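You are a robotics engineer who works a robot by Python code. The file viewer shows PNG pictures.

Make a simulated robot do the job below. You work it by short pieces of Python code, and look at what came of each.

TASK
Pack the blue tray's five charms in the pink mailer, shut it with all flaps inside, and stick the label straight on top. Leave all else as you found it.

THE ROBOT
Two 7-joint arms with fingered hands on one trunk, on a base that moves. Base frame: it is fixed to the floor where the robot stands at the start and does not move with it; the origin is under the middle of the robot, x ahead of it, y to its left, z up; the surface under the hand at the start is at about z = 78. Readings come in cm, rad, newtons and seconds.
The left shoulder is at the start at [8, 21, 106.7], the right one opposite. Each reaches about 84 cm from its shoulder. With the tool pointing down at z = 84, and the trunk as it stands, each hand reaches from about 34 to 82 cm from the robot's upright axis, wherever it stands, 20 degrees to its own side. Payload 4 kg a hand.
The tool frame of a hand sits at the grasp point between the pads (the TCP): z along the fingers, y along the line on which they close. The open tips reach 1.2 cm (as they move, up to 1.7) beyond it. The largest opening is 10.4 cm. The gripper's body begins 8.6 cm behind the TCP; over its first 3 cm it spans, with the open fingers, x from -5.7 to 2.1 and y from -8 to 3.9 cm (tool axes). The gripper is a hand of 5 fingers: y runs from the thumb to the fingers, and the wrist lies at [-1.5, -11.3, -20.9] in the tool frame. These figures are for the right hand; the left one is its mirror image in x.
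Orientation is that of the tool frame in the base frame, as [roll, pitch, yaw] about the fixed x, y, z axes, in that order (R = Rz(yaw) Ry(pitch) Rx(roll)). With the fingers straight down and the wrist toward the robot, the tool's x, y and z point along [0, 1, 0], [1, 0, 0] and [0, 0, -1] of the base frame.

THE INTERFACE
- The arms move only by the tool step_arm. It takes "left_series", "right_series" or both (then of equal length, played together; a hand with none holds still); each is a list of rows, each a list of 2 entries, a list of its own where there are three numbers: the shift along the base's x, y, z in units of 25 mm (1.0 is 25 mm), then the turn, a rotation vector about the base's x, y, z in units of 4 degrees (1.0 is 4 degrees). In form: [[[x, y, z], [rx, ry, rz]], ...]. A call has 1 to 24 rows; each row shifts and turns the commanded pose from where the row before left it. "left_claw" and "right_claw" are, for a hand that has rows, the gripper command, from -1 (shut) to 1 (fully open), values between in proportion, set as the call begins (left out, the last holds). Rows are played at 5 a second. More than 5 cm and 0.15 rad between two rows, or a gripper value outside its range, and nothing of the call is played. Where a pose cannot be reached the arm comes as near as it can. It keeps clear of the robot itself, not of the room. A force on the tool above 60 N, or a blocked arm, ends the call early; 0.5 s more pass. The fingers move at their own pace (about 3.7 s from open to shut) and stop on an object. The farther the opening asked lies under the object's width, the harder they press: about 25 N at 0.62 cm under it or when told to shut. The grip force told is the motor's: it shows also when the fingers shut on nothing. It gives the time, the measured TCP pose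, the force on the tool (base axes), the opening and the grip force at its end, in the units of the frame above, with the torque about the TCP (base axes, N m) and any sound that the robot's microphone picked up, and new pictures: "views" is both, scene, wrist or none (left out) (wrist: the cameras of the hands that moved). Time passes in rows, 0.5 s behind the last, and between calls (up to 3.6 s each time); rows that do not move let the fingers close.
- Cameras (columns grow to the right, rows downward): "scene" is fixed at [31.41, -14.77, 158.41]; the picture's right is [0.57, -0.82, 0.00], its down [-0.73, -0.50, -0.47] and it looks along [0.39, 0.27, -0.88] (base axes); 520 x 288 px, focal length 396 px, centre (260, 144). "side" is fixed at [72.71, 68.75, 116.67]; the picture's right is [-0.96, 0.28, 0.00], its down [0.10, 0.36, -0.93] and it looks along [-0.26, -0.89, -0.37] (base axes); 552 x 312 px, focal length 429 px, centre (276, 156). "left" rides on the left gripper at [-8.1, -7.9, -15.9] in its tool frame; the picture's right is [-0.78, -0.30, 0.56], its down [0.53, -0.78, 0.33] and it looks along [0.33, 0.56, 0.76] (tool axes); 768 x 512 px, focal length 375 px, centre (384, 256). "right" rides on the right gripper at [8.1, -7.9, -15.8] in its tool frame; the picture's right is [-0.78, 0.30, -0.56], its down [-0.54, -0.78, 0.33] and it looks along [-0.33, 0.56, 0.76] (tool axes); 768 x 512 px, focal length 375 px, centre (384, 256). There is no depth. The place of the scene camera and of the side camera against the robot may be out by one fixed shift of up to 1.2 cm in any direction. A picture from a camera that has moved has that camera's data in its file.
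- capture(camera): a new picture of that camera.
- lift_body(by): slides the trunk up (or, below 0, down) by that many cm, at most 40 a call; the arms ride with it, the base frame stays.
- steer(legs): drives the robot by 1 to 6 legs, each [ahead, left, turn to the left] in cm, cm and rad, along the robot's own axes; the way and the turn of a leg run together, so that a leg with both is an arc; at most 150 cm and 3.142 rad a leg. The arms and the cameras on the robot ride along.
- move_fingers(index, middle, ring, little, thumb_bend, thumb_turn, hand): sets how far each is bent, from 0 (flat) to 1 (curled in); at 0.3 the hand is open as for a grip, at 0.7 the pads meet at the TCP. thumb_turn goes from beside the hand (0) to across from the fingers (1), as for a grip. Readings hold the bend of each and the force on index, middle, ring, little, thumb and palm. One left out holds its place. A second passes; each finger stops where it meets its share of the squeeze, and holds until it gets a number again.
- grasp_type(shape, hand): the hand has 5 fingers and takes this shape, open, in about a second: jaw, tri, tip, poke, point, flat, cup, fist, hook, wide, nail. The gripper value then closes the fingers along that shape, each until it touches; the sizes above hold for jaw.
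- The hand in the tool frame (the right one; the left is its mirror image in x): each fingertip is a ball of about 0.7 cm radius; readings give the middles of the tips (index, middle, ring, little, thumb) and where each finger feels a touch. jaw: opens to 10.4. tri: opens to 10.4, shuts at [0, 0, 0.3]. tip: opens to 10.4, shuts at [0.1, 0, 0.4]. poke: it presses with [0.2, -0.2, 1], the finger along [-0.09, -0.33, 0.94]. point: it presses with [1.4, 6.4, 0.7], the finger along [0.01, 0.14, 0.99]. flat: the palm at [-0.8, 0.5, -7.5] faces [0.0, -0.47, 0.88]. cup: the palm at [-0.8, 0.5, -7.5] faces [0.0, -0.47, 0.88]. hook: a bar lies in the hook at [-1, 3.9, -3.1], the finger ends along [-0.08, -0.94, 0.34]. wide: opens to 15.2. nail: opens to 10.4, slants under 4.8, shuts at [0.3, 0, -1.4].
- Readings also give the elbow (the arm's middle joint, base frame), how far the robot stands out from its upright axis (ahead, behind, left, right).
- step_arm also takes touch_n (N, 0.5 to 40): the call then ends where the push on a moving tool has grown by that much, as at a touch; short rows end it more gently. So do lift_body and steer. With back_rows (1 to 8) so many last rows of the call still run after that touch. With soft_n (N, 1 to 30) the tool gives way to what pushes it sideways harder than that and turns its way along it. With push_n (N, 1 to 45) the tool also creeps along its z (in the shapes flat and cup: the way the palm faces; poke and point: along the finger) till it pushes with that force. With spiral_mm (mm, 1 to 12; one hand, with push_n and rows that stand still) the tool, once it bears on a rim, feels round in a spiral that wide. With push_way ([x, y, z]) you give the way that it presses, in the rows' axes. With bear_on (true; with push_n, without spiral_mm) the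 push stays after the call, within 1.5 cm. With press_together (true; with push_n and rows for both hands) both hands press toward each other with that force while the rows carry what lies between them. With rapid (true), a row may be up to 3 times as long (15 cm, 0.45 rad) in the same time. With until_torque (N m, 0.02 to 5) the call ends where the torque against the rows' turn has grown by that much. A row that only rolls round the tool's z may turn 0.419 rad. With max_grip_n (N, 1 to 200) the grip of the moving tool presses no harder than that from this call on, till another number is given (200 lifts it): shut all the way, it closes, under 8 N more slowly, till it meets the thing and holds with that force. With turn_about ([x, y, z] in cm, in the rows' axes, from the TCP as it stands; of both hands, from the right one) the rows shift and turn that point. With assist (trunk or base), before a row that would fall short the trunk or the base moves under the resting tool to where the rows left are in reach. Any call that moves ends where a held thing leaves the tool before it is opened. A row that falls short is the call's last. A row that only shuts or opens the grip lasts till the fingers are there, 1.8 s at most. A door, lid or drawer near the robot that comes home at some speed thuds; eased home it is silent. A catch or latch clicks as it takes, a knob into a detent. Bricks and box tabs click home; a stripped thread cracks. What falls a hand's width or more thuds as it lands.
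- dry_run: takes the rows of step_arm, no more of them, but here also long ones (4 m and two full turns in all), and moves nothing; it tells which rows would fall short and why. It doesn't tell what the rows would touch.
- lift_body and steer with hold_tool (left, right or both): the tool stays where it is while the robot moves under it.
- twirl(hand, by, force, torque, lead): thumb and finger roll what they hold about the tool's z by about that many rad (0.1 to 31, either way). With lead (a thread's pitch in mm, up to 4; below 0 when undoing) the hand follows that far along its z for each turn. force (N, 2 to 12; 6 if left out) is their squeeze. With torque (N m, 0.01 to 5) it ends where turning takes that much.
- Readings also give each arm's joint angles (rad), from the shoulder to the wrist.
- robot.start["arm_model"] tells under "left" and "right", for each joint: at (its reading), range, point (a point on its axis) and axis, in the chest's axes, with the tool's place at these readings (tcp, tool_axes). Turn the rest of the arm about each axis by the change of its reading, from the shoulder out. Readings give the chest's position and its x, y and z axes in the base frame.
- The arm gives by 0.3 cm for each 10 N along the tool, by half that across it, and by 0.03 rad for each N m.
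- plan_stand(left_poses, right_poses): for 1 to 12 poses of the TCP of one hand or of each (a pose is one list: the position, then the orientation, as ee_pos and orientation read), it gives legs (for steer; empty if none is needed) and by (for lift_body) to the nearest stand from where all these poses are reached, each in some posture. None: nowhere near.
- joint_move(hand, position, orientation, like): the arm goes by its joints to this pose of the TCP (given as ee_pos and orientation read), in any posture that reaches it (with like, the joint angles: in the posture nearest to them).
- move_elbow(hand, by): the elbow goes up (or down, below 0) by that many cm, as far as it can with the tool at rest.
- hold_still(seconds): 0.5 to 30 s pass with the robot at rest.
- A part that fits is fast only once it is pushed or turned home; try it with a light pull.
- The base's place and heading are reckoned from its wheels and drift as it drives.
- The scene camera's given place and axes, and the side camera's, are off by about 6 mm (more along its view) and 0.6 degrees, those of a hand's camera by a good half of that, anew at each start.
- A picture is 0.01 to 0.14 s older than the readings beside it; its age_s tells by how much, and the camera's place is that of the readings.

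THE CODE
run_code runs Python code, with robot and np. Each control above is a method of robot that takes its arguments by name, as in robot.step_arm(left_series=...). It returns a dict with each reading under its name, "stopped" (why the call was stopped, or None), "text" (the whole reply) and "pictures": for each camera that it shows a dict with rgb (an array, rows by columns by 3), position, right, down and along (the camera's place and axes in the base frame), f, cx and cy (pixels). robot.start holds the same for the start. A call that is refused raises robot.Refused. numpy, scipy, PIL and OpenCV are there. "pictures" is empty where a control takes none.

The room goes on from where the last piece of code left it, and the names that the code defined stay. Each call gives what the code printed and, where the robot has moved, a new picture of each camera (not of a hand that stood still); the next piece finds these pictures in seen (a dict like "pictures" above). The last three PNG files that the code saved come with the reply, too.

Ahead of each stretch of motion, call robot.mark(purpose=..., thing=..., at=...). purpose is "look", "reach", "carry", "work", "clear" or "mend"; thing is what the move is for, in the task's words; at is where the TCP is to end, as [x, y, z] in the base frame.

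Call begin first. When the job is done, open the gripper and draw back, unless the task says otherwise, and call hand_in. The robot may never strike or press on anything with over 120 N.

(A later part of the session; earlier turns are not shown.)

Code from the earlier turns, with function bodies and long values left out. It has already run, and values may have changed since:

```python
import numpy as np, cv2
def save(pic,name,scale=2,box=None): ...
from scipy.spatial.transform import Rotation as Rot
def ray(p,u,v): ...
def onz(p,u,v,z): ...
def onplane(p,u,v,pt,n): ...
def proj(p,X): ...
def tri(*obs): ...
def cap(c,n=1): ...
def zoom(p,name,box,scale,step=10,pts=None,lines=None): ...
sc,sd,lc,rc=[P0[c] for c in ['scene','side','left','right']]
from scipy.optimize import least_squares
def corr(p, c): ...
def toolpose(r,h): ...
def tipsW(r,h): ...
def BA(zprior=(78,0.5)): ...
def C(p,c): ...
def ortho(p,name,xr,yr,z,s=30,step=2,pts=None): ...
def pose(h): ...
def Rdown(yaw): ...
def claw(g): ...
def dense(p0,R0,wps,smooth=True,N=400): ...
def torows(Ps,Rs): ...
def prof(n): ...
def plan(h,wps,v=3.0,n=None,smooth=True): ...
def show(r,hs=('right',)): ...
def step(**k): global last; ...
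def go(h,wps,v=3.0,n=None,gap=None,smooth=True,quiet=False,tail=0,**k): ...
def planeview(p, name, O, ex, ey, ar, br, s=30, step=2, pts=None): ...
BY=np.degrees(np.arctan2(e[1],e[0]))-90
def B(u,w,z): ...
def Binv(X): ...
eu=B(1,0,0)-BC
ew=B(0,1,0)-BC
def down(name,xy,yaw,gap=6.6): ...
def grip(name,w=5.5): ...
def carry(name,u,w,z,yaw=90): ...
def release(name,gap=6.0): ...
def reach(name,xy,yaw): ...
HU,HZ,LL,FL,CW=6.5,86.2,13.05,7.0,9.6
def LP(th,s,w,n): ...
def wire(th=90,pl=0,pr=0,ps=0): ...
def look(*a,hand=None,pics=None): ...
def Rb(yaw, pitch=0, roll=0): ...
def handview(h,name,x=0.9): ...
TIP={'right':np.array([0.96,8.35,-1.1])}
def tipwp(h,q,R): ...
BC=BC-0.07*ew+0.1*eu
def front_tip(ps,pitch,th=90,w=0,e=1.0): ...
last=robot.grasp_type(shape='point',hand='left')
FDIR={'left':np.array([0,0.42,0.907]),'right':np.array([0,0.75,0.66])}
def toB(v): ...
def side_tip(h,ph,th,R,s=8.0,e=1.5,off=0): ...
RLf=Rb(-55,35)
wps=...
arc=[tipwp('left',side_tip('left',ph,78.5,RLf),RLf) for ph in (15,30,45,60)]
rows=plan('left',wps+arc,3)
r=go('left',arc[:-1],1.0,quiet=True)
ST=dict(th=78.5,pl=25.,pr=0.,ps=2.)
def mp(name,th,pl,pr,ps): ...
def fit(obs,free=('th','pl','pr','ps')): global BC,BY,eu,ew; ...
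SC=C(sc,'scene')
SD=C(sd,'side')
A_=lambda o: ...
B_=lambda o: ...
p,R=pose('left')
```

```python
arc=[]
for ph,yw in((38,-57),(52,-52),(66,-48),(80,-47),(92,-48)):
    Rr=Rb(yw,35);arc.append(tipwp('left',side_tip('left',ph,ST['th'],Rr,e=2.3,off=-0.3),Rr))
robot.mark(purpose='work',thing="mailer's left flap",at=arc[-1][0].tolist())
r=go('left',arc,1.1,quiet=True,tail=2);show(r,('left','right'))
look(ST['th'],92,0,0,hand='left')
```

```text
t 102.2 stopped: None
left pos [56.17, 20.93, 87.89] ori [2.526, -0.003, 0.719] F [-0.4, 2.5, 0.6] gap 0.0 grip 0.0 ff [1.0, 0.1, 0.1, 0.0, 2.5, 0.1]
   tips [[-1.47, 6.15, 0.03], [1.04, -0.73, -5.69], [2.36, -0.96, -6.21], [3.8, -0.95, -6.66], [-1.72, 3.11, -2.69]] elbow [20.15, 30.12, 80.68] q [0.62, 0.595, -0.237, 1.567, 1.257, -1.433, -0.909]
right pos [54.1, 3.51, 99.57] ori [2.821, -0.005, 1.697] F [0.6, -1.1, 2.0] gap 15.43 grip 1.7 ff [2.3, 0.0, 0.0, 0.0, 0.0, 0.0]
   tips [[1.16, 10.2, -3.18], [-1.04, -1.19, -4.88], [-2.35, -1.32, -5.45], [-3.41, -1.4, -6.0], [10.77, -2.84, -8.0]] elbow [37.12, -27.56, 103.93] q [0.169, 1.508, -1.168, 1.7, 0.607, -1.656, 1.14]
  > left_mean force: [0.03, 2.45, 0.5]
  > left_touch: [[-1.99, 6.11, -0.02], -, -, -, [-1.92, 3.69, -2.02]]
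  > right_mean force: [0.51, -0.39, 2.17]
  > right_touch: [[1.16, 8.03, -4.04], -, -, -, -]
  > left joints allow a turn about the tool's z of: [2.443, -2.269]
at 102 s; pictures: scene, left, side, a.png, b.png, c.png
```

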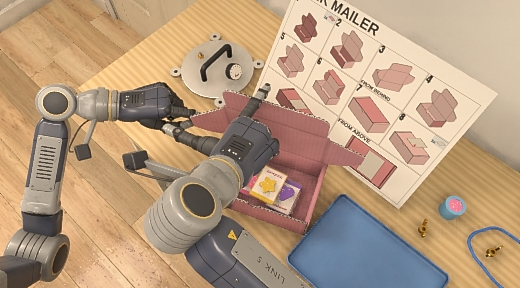

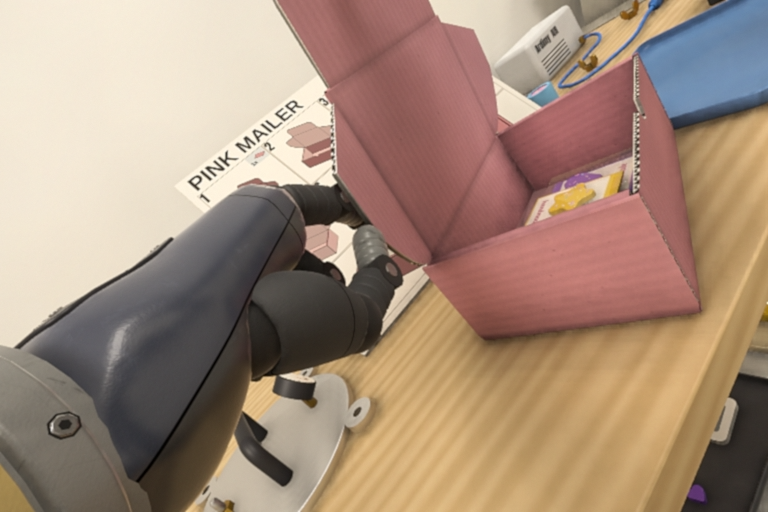

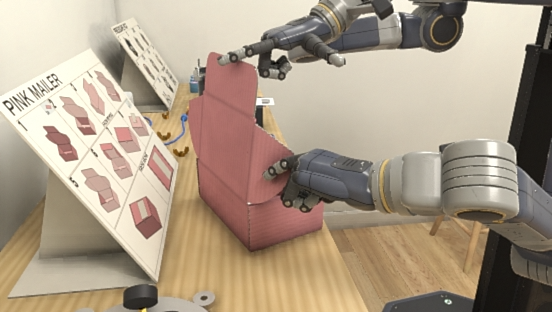

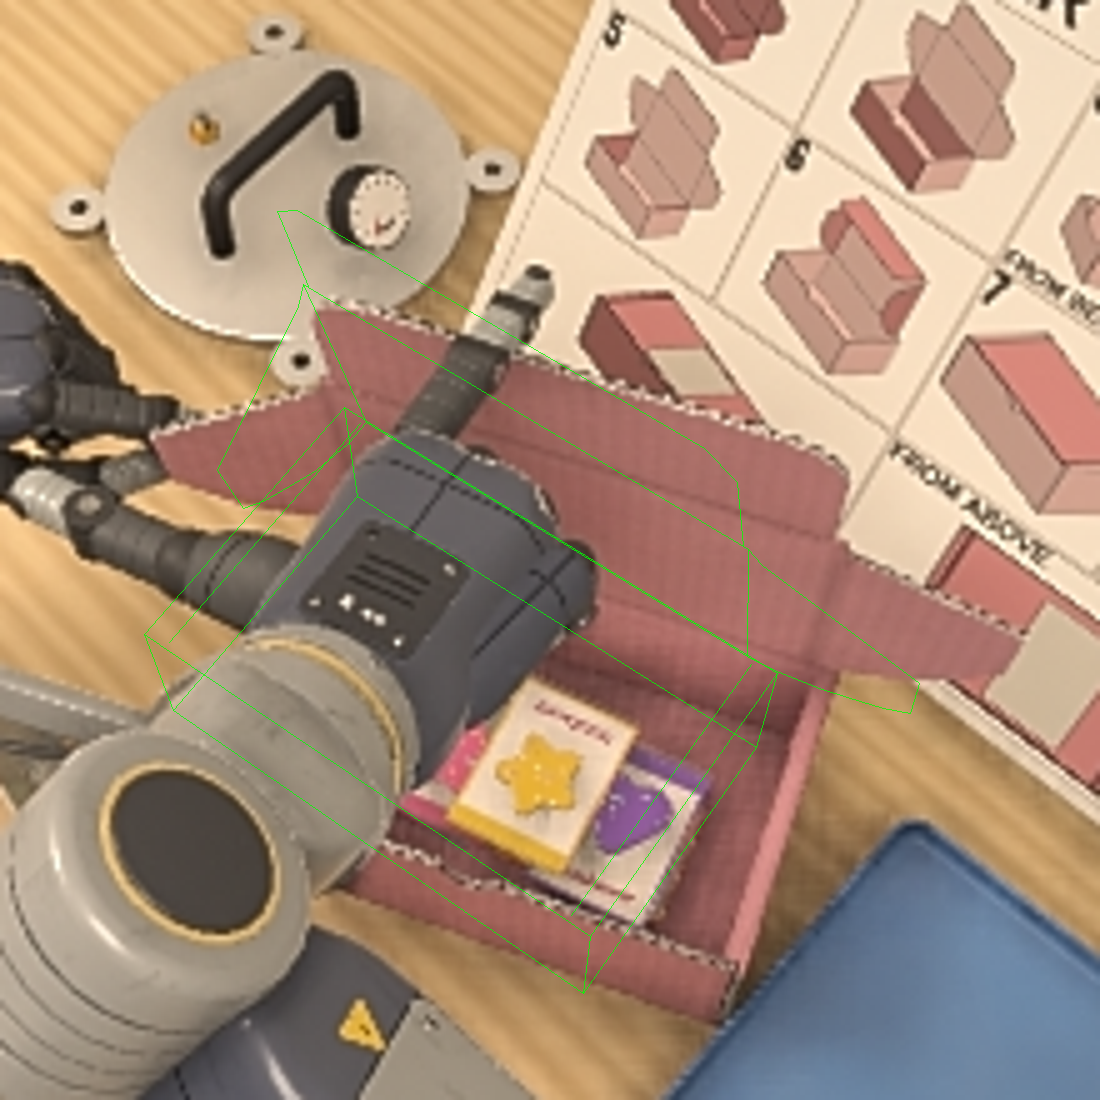

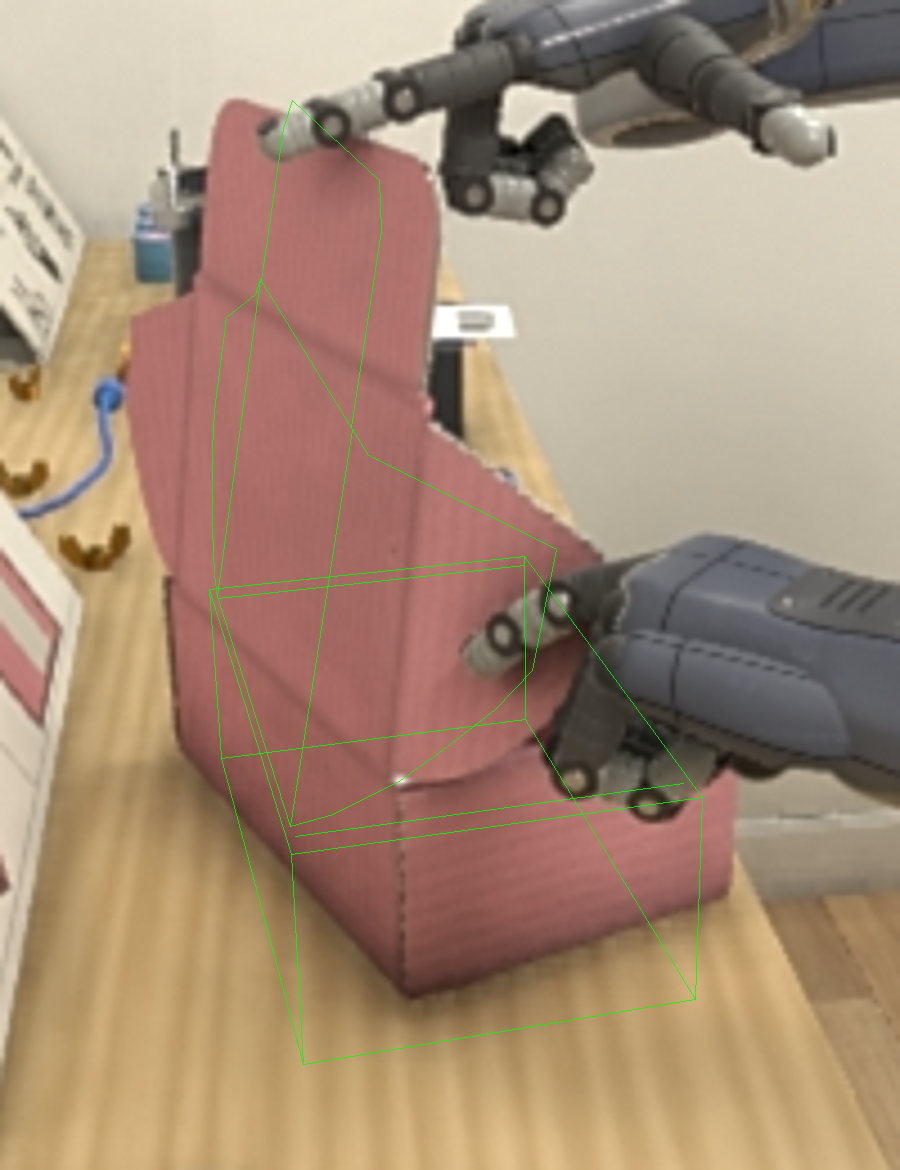

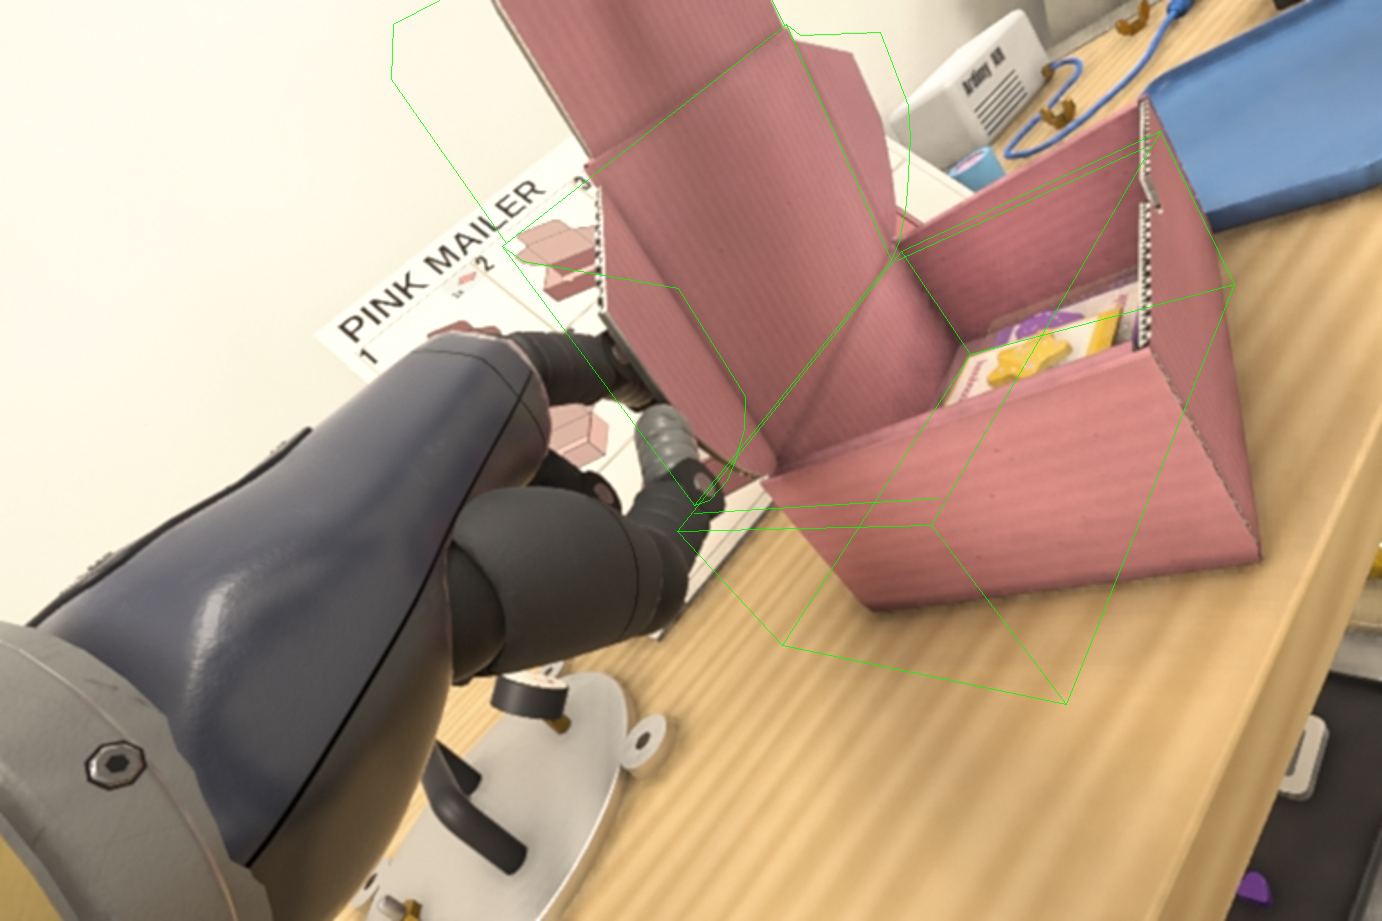

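```python
C_=lambda o:{k:(v[0]/1.8,v[1]/1.8) for k,v in o.items()}
fit([(SC,A_(dict(FRB=(722,1022),FRT=(745,968),BRT=(838,672),ftR=(1023,636),fbR=(1001,676),ftL=(155,437),lidL=(327,388),lidR=(838,540)))),
(SD,B_(dict(BLB=(408,998),BLT=(398,786),FLB=(730,893),BRT=(165,578),BRB=(180,745),lidL=(429,400),lidR=(200,272),ftR=(131,319),ftL=(603,556)))),
(C(seen['left'],'left'),C_(dict(FLT=(1150,350),FLB=(1262,562),BLB=(872,611),BLT=(761,483),FRT=(1146,98),lidL=(587,165),lidR=(786,27),ftL=(603,316))))])
def touchB(h,i=0):
    p,R=pose(h);t=last.get(h+'_touch');return None if not t or t[i] is None else Binv(p+R.apply(t[i]))
print(last['left_touch']);print(touchB('left'),touchB('left',4),touchB('right'))
p,R=pose('left');print(Binv(tipsW(last,'left'))[[0,4]],toB(R.apply(FDIR['left'])))
s7=cap('scene',3);ortho(C(s7,'scene'),'a.png',(38,80),(-42,30),78.3,20,pts=[B(u,w,0) for u in(-6.7,6.7) for w in (-11,11)])
ortho(C(sc,'scene'),'b.png',(38,80),(-42,30),78.3,20)
```

```text
BC [57.04  1.92  0.  ] BY 14.0 {'th': 82.1, 'pl': 24.1, 'pr': -0.5, 'ps': -0.2} rms 0.16 max 0.37
[[-1.99, 6.11, -0.02], None, None, None, [-1.92, 3.69, -2.02]]
[ 4.24 13.32 91.43] [ 2.87 16.13 91.66] [  3.97   2.63 105.94]
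[[ 4.73 13.5  91.41]
 [ 2.65 16.99 91.88]] [ 0.4  -0.77 -0.5 ]
at 102 s; pictures: a.png, b.png
```

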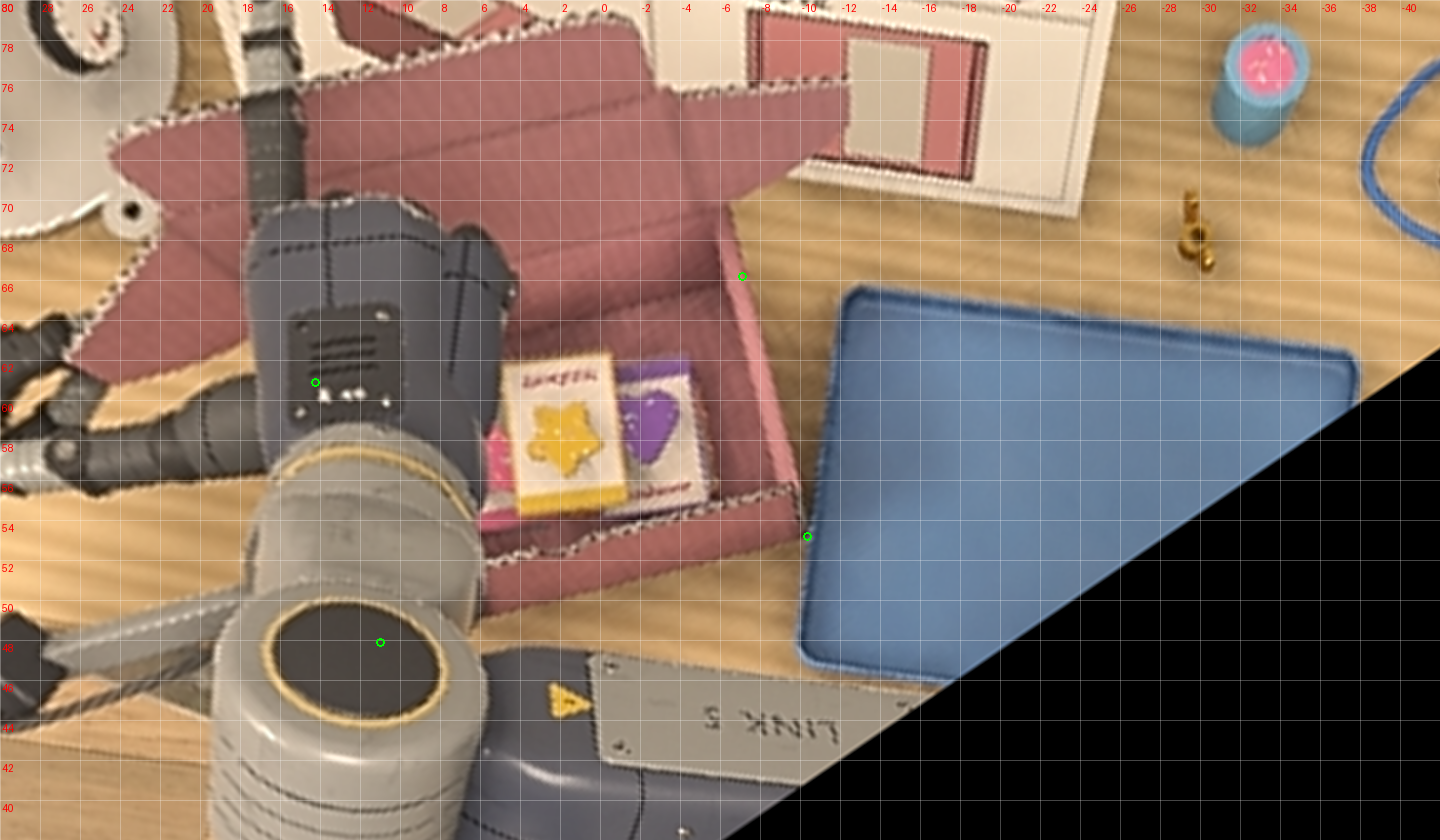

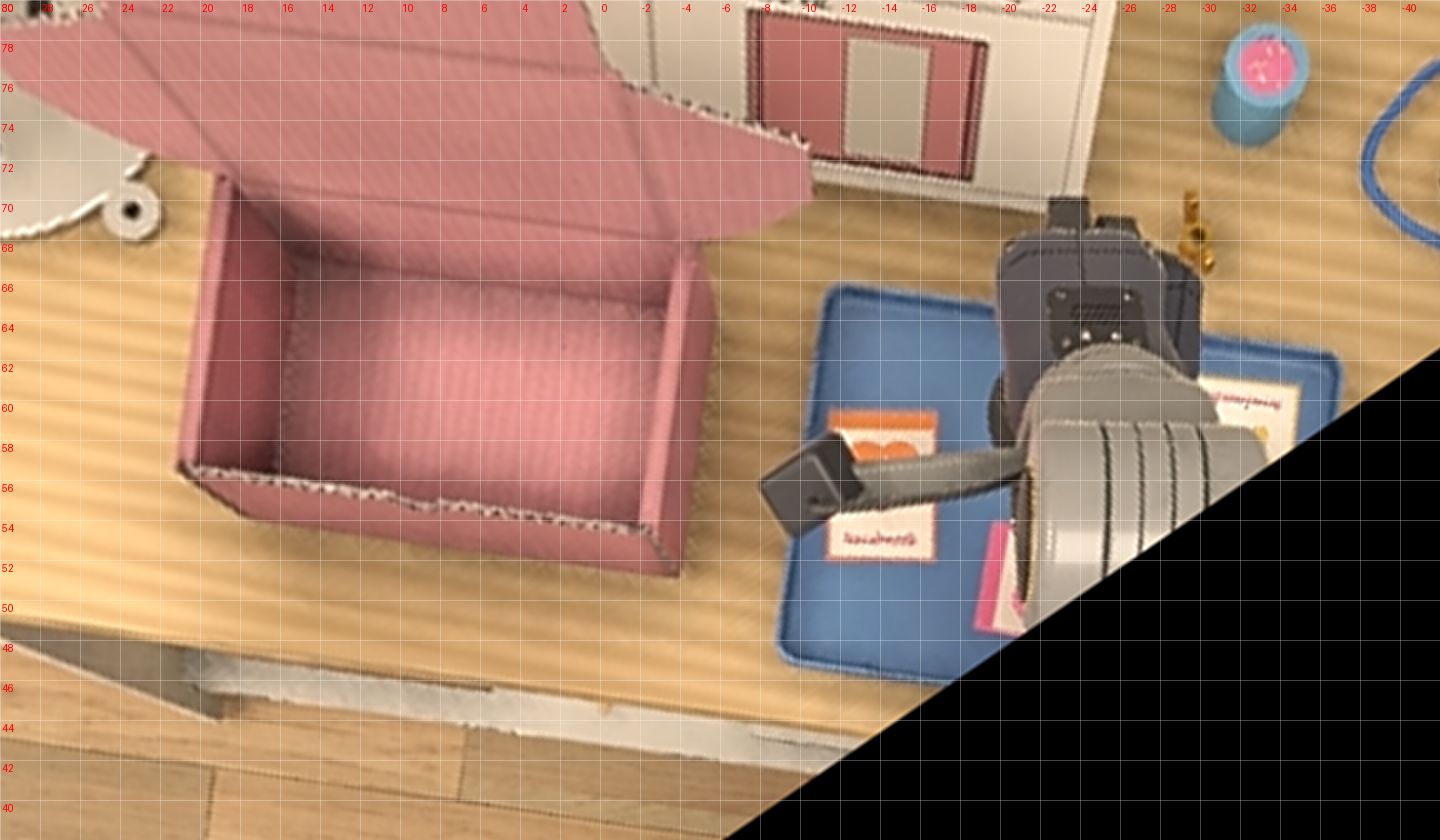

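```python
p,R=pose('right');cp=p+R.apply(last['right_touch'][0]);ax=R.apply([1,0,0])
dR=Rot.from_rotvec(-np.radians(13)*ax);R2=dR*R;p2=cp+dR.apply(p-cp);print(toB(R2.apply([0,0.8,0.6])))
robot.mark(purpose='work',thing="pink mailer (hold it down)",at=p2.tolist())
r=go('right',[(p2,R2)],n=4,tail=3,push_n=11,push_way=[0,0,-1],bear_on=True,quiet=True);show(r,('left','right'));print(touchB('right'))
look(*ST.values())
```

```text
[ 0.99 -0.12 -0.1 ]
t 104.1 stopped: None
left pos [56.18, 20.9, 87.86] ori [2.528, -0.003, 0.719] F [-0.7, 3.6, 0.2] gap 0.0 grip 0.1 ff [1.9, 0.0, 0.1, 0.1, 1.6, 0.0]
   tips [[-1.47, 6.15, 0.03], [1.04, -0.73, -5.69], [2.36, -0.96, -6.21], [3.8, -0.95, -6.66], [-1.81, 2.97, -2.71]] elbow [19.98, 30.24, 80.8] q [0.618, 0.597, -0.239, 1.564, 1.255, -1.433, -0.911]
right pos [55.38, 3.73, 98.08] ori [2.581, -0.002, 1.696] F [-0.1, -0.5, 7.2] gap 15.52 grip 3.3 ff [7.7, 0.0, 0.0, 0.1, 0.0, 0.0]
   tips [[1.07, 10.4, -3.58], [-1.04, -1.19, -4.88], [-2.35, -1.32, -5.45], [-3.41, -1.4, -6.0], [10.77, -2.84, -8.0]] elbow [36.32, -29.17, 101.48] q [0.218, 1.414, -1.325, 1.805, 0.288, -1.538, 1.267]
  > left_mean force: [0.48, 2.43, 0.53]
  > left_touch: [[-2.1, 6.04, -0.02], -, -, -, [-1.91, 3.72, -2.09]]
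  > right_mean force: [-0.4, -0.59, 6.03]
  > right_still pressing with: 11
  > right_touch: [[1.1, 8.11, -4.26], -, -, -, -]
  > right joints allow a turn about the tool's z of: [0.698, -3.84]
[  3.52   2.69 106.  ]
at 104 s; pictures: scene, right, side, a.png, b.png
```

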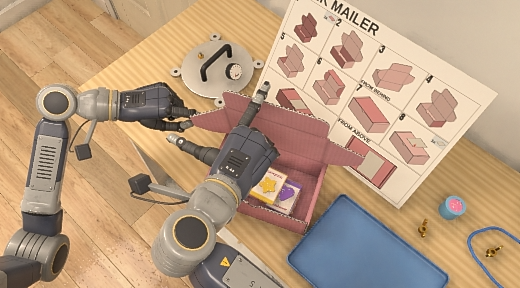

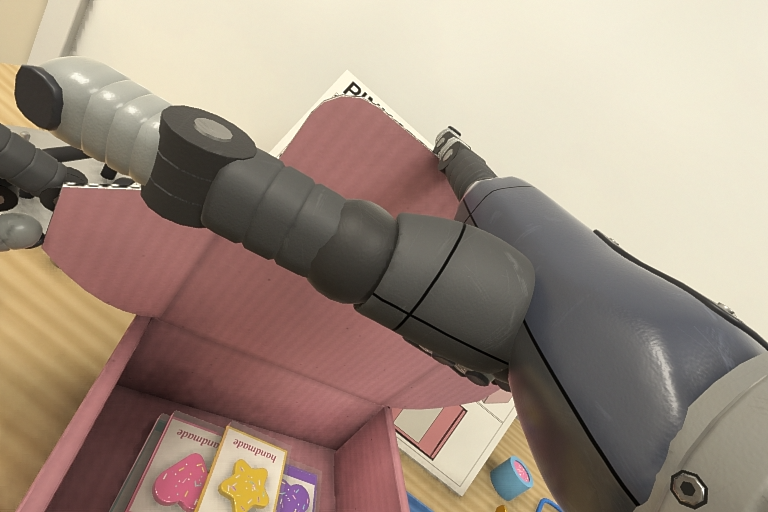

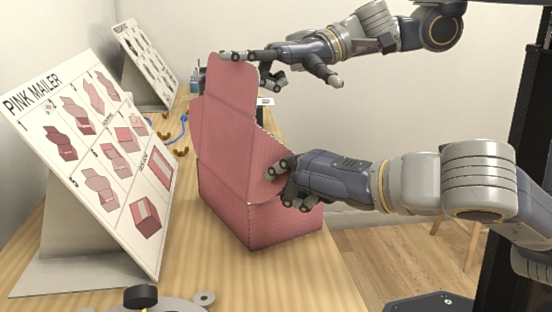

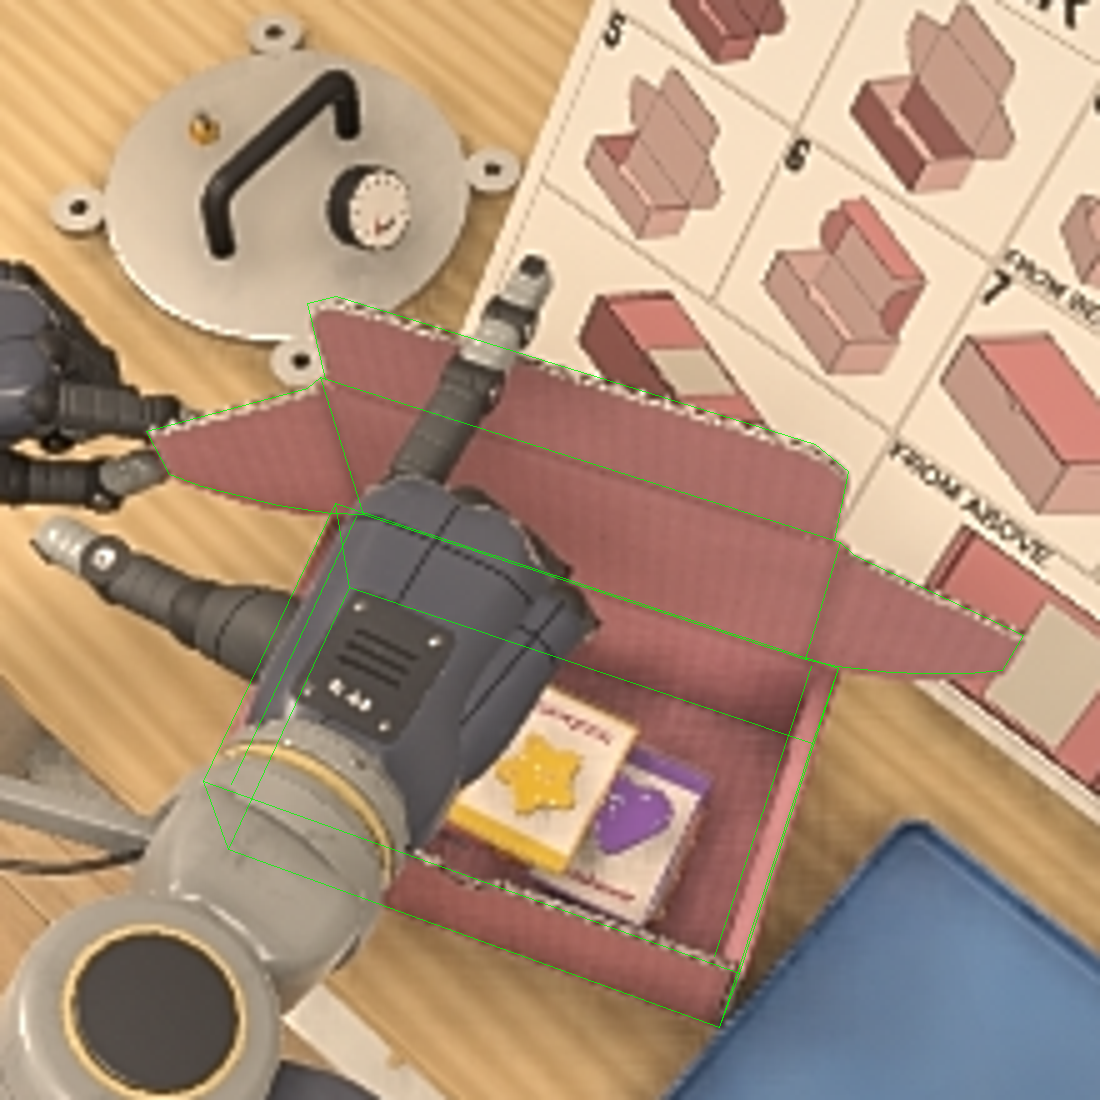

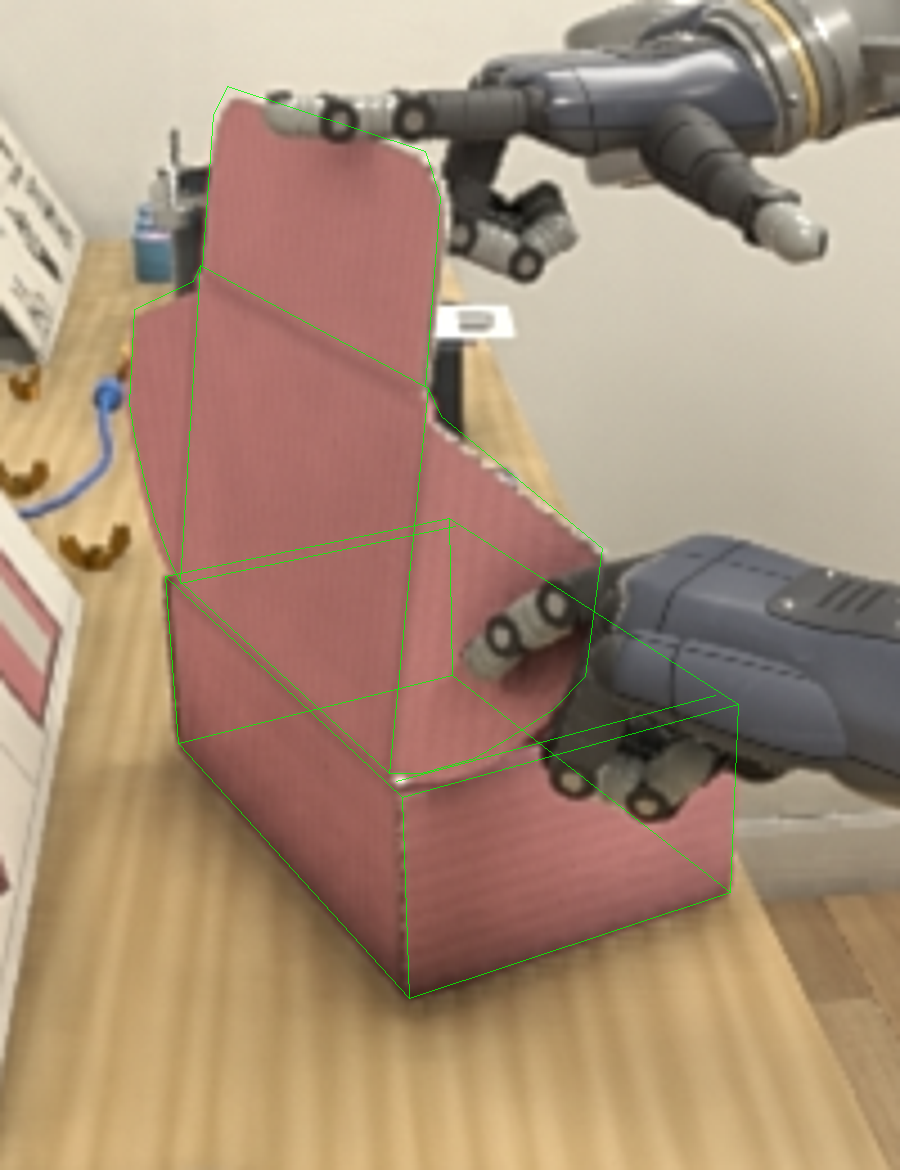

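```python
arc=[]
for ph,yw,off in((22,-56,0.1),(33,-52,-0.2),(45,-50,-0.3),(56,-50,-0.3)):
    Rr=Rb(yw,35);arc.append(tipwp('left',side_tip('left',ph,ST['th'],Rr,s=7.9,e=1.3,off=off),Rr))
robot.mark(purpose='work',thing="mailer's left flap",at=arc[-1][0].tolist())
r=go('left',arc,0.8,quiet=True,tail=2);show(r,('left','right'));print(touchB('left'),touchB('right'),toB(r['left_mean force']),toB(r['right_mean force']))
look(ST['th'],56,0,0)
```

```text
t 107.8 stopped: None
left pos [51.35, 19.47, 88.88] ori [2.537, 0.0, 0.94] F [0.4, 1.9, 0.5] gap 0.0 grip 0.1 ff [1.8, 0.0, 0.0, 0.1, 0.1, 0.1]
   tips [[-1.47, 6.15, 0.03], [1.04, -0.73, -5.69], [2.36, -0.96, -6.21], [3.8, -0.95, -6.66], [-1.81, 3.04, -2.73]] elbow [14.99, 26.67, 77.88] q [0.632, 0.37, -0.248, 1.95, 1.028, -1.37, -0.665]
right pos [55.52, 3.91, 96.75] ori [2.58, -0.006, 1.7] F [-0.8, -0.7, 6.6] gap 15.78 grip 3.9 ff [7.2, 0.0, 0.0, 0.0, 0.1, 0.1]
   tips [[1.07, 11.14, -5.07], [-1.04, -1.19, -4.88], [-2.35, -1.32, -5.45], [-3.41, -1.4, -6.0], [10.77, -2.84, -8.0]] elbow [36.24, -29.5, 100.78] q [0.227, 1.381, -1.351, 1.81, 0.253, -1.518, 1.283]
  > left_mean force: [1.02, 1.51, 0.53]
  > left_touch: [[-1.81, 6.82, 0.49], -, -, -, -]
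  > right_mean force: [-1.26, -0.13, 7.12]
  > right_still pressing with: 11
  > right_touch: [[1.01, 8.55, -5.37], -, -, -, -]
  > left joints allow a turn about the tool's z of: [3.142, -1.92]
[ 1.1  12.72 92.35] [  3.46   2.75 105.85] [1.35 1.22 0.53] [-1.25  0.18  7.12]
at 108 s; pictures: scene, right, left, side, a.png, b.png
```

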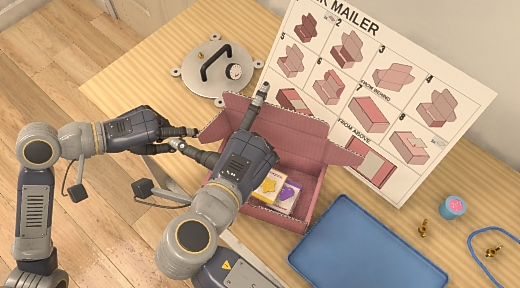

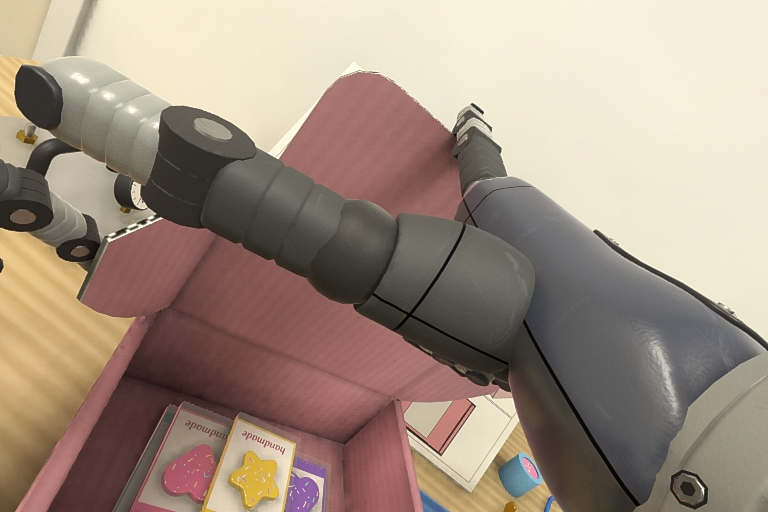

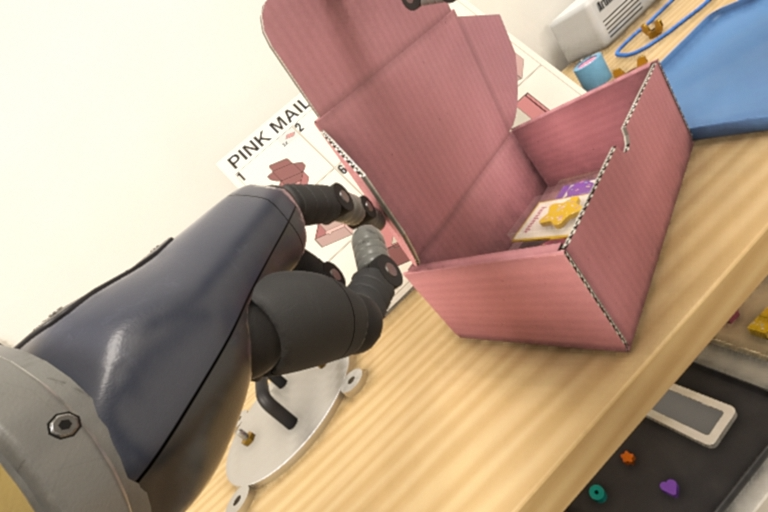

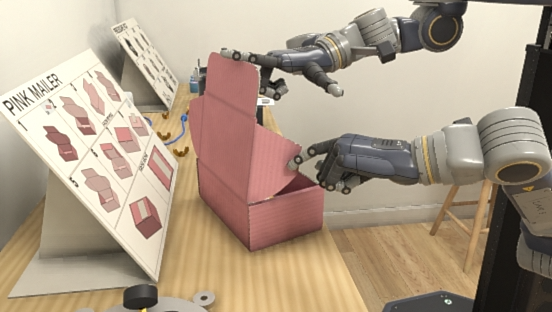

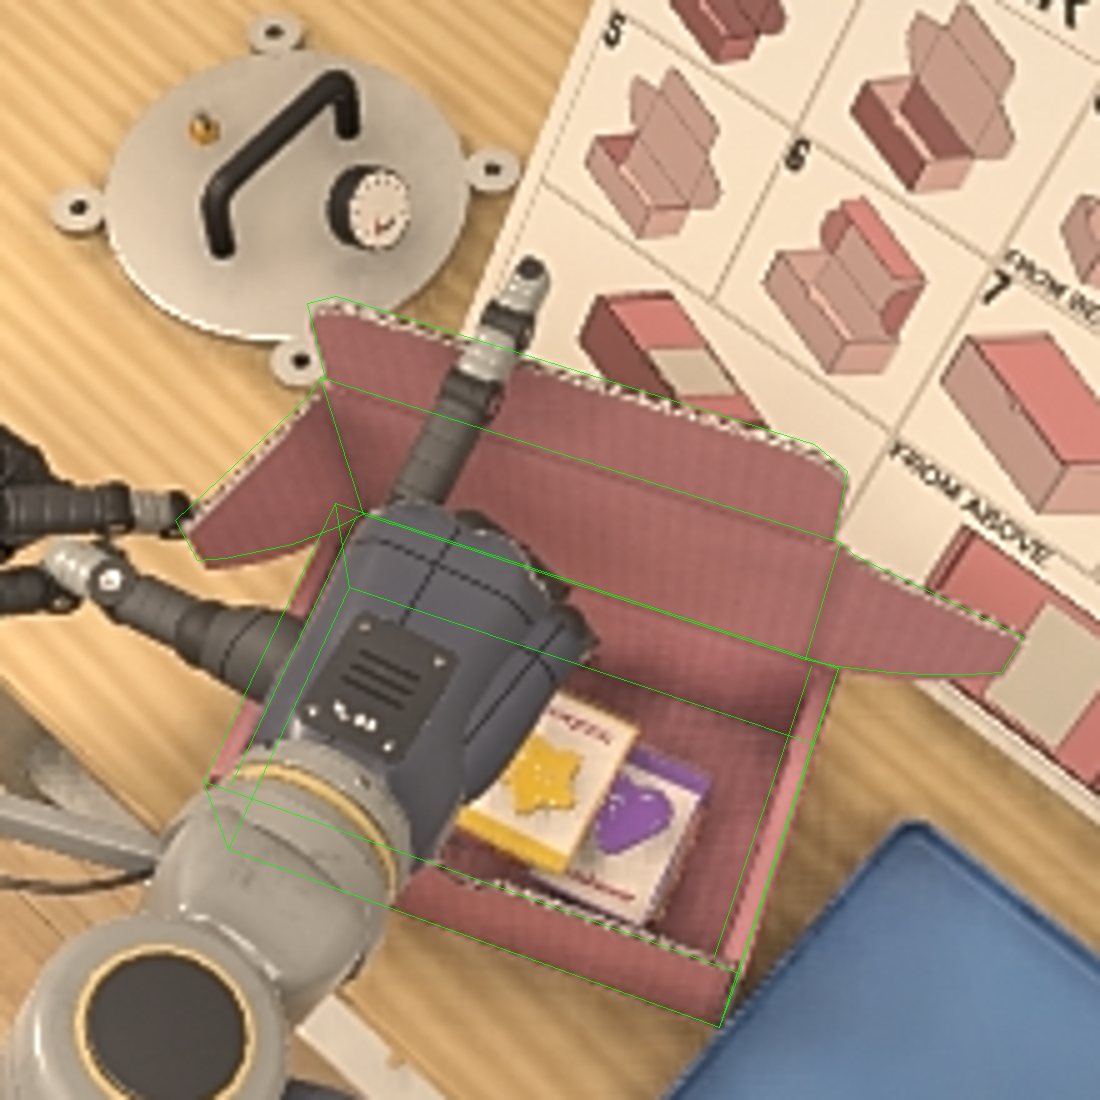

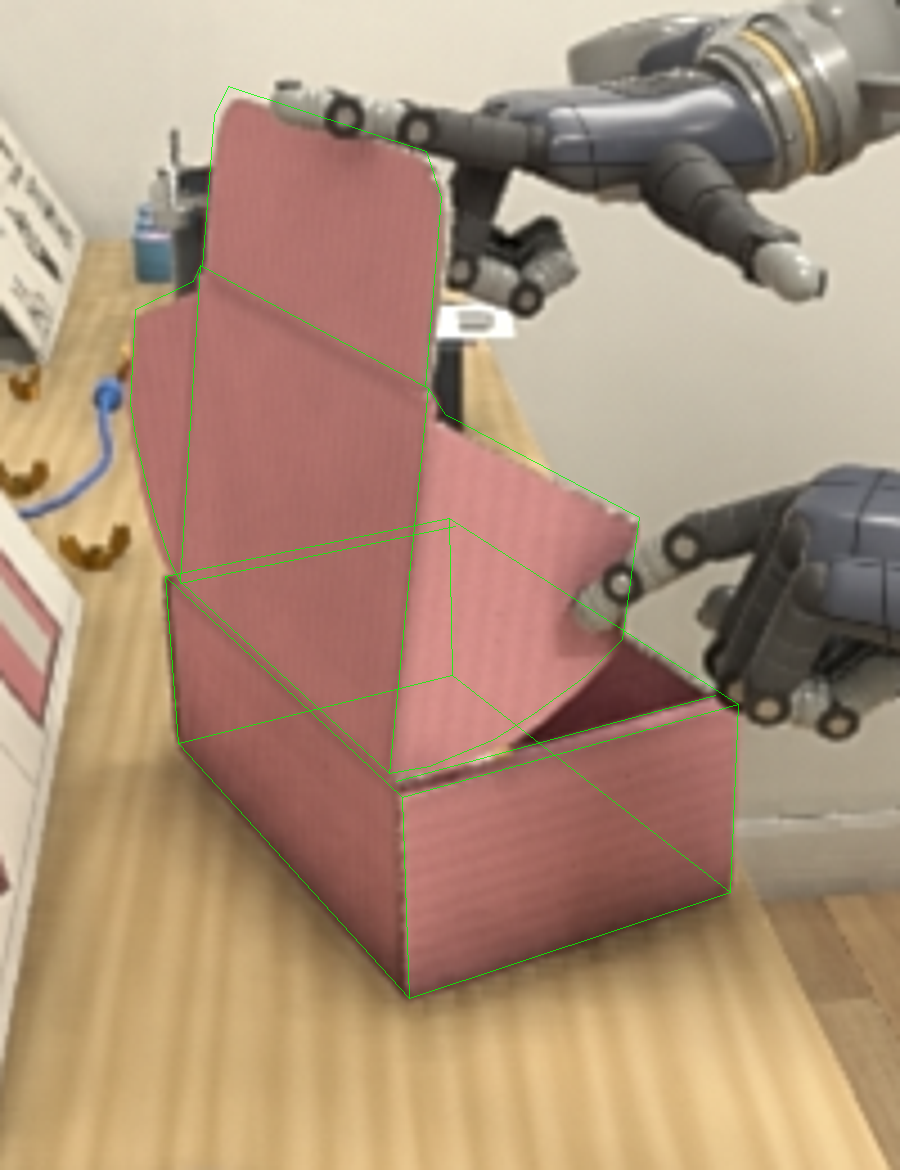

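```python
arc=[]
for ph,yw in((68,-50),(80,-51),(92,-52),(104,-53)):
    Rr=Rb(yw,35);arc.append(tipwp('left',side_tip('left',ph,ST['th'],Rr,s=7.9,e=1.3,off=-0.1),Rr))
robot.mark(purpose='work',thing="mailer's left flap",at=arc[-1][0].tolist())
r=go('left',arc,0.9,quiet=True,tail=2);show(r,('left','right'));print(touchB('left'),touchB('right'),toB(r['left_mean force']),toB(r['right_mean force']))
look(ST['th'],104,0,0)
```

```text
t 110.3 stopped: None
left pos [51.91, 15.16, 88.57] ori [2.529, -0.001, 0.889] F [-0.5, 1.8, -1.0] gap 0.0 grip 0.1 ff [1.2, 0.1, 0.0, 0.0, 0.0, 0.0]
   tips [[-1.35, 6.34, -0.01], [1.04, -0.73, -5.69], [2.36, -0.96, -6.21], [3.8, -0.95, -6.66], [-1.81, 3.04, -2.73]] elbow [15.04, 26.06, 77.53] q [0.552, 0.356, -0.295, 1.955, 0.984, -1.306, -0.637]
right pos [55.67, 3.69, 96.19] ori [2.588, -0.003, 1.698] F [-1.0, 0.8, 3.1] gap 15.83 grip 1.8 ff [3.7, 0.1, 0.1, 0.0, 0.0, 0.1]
   tips [[1.09, 11.27, -5.87], [-1.04, -1.19, -4.88], [-2.35, -1.32, -5.45], [-3.41, -1.4, -6.0], [10.77, -2.84, -8.0]] elbow [36.32, -29.5, 100.45] q [0.227, 1.375, -1.354, 1.805, 0.253, -1.517, 1.281]
  > left_mean force: [-0.73, 1.29, -0.59]
  > left_touch: [[-1.9, 6.84, 0.46], -, -, -, -]
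  > right_mean force: [-0.27, -0.02, 5.8]
  > right_still pressing with: 11
  > right_touch: [[1.05, 8.79, -5.92], -, -, -, -]
  > left joints allow a turn about the tool's z of: [3.142, -1.92]
[ 0.22  8.26 92.12] [  3.55   2.55 105.85] [-0.4   1.43 -0.59] [-0.27  0.05  5.8 ]
at 110 s; pictures: scene, right, left, side, a.png, b.png
```

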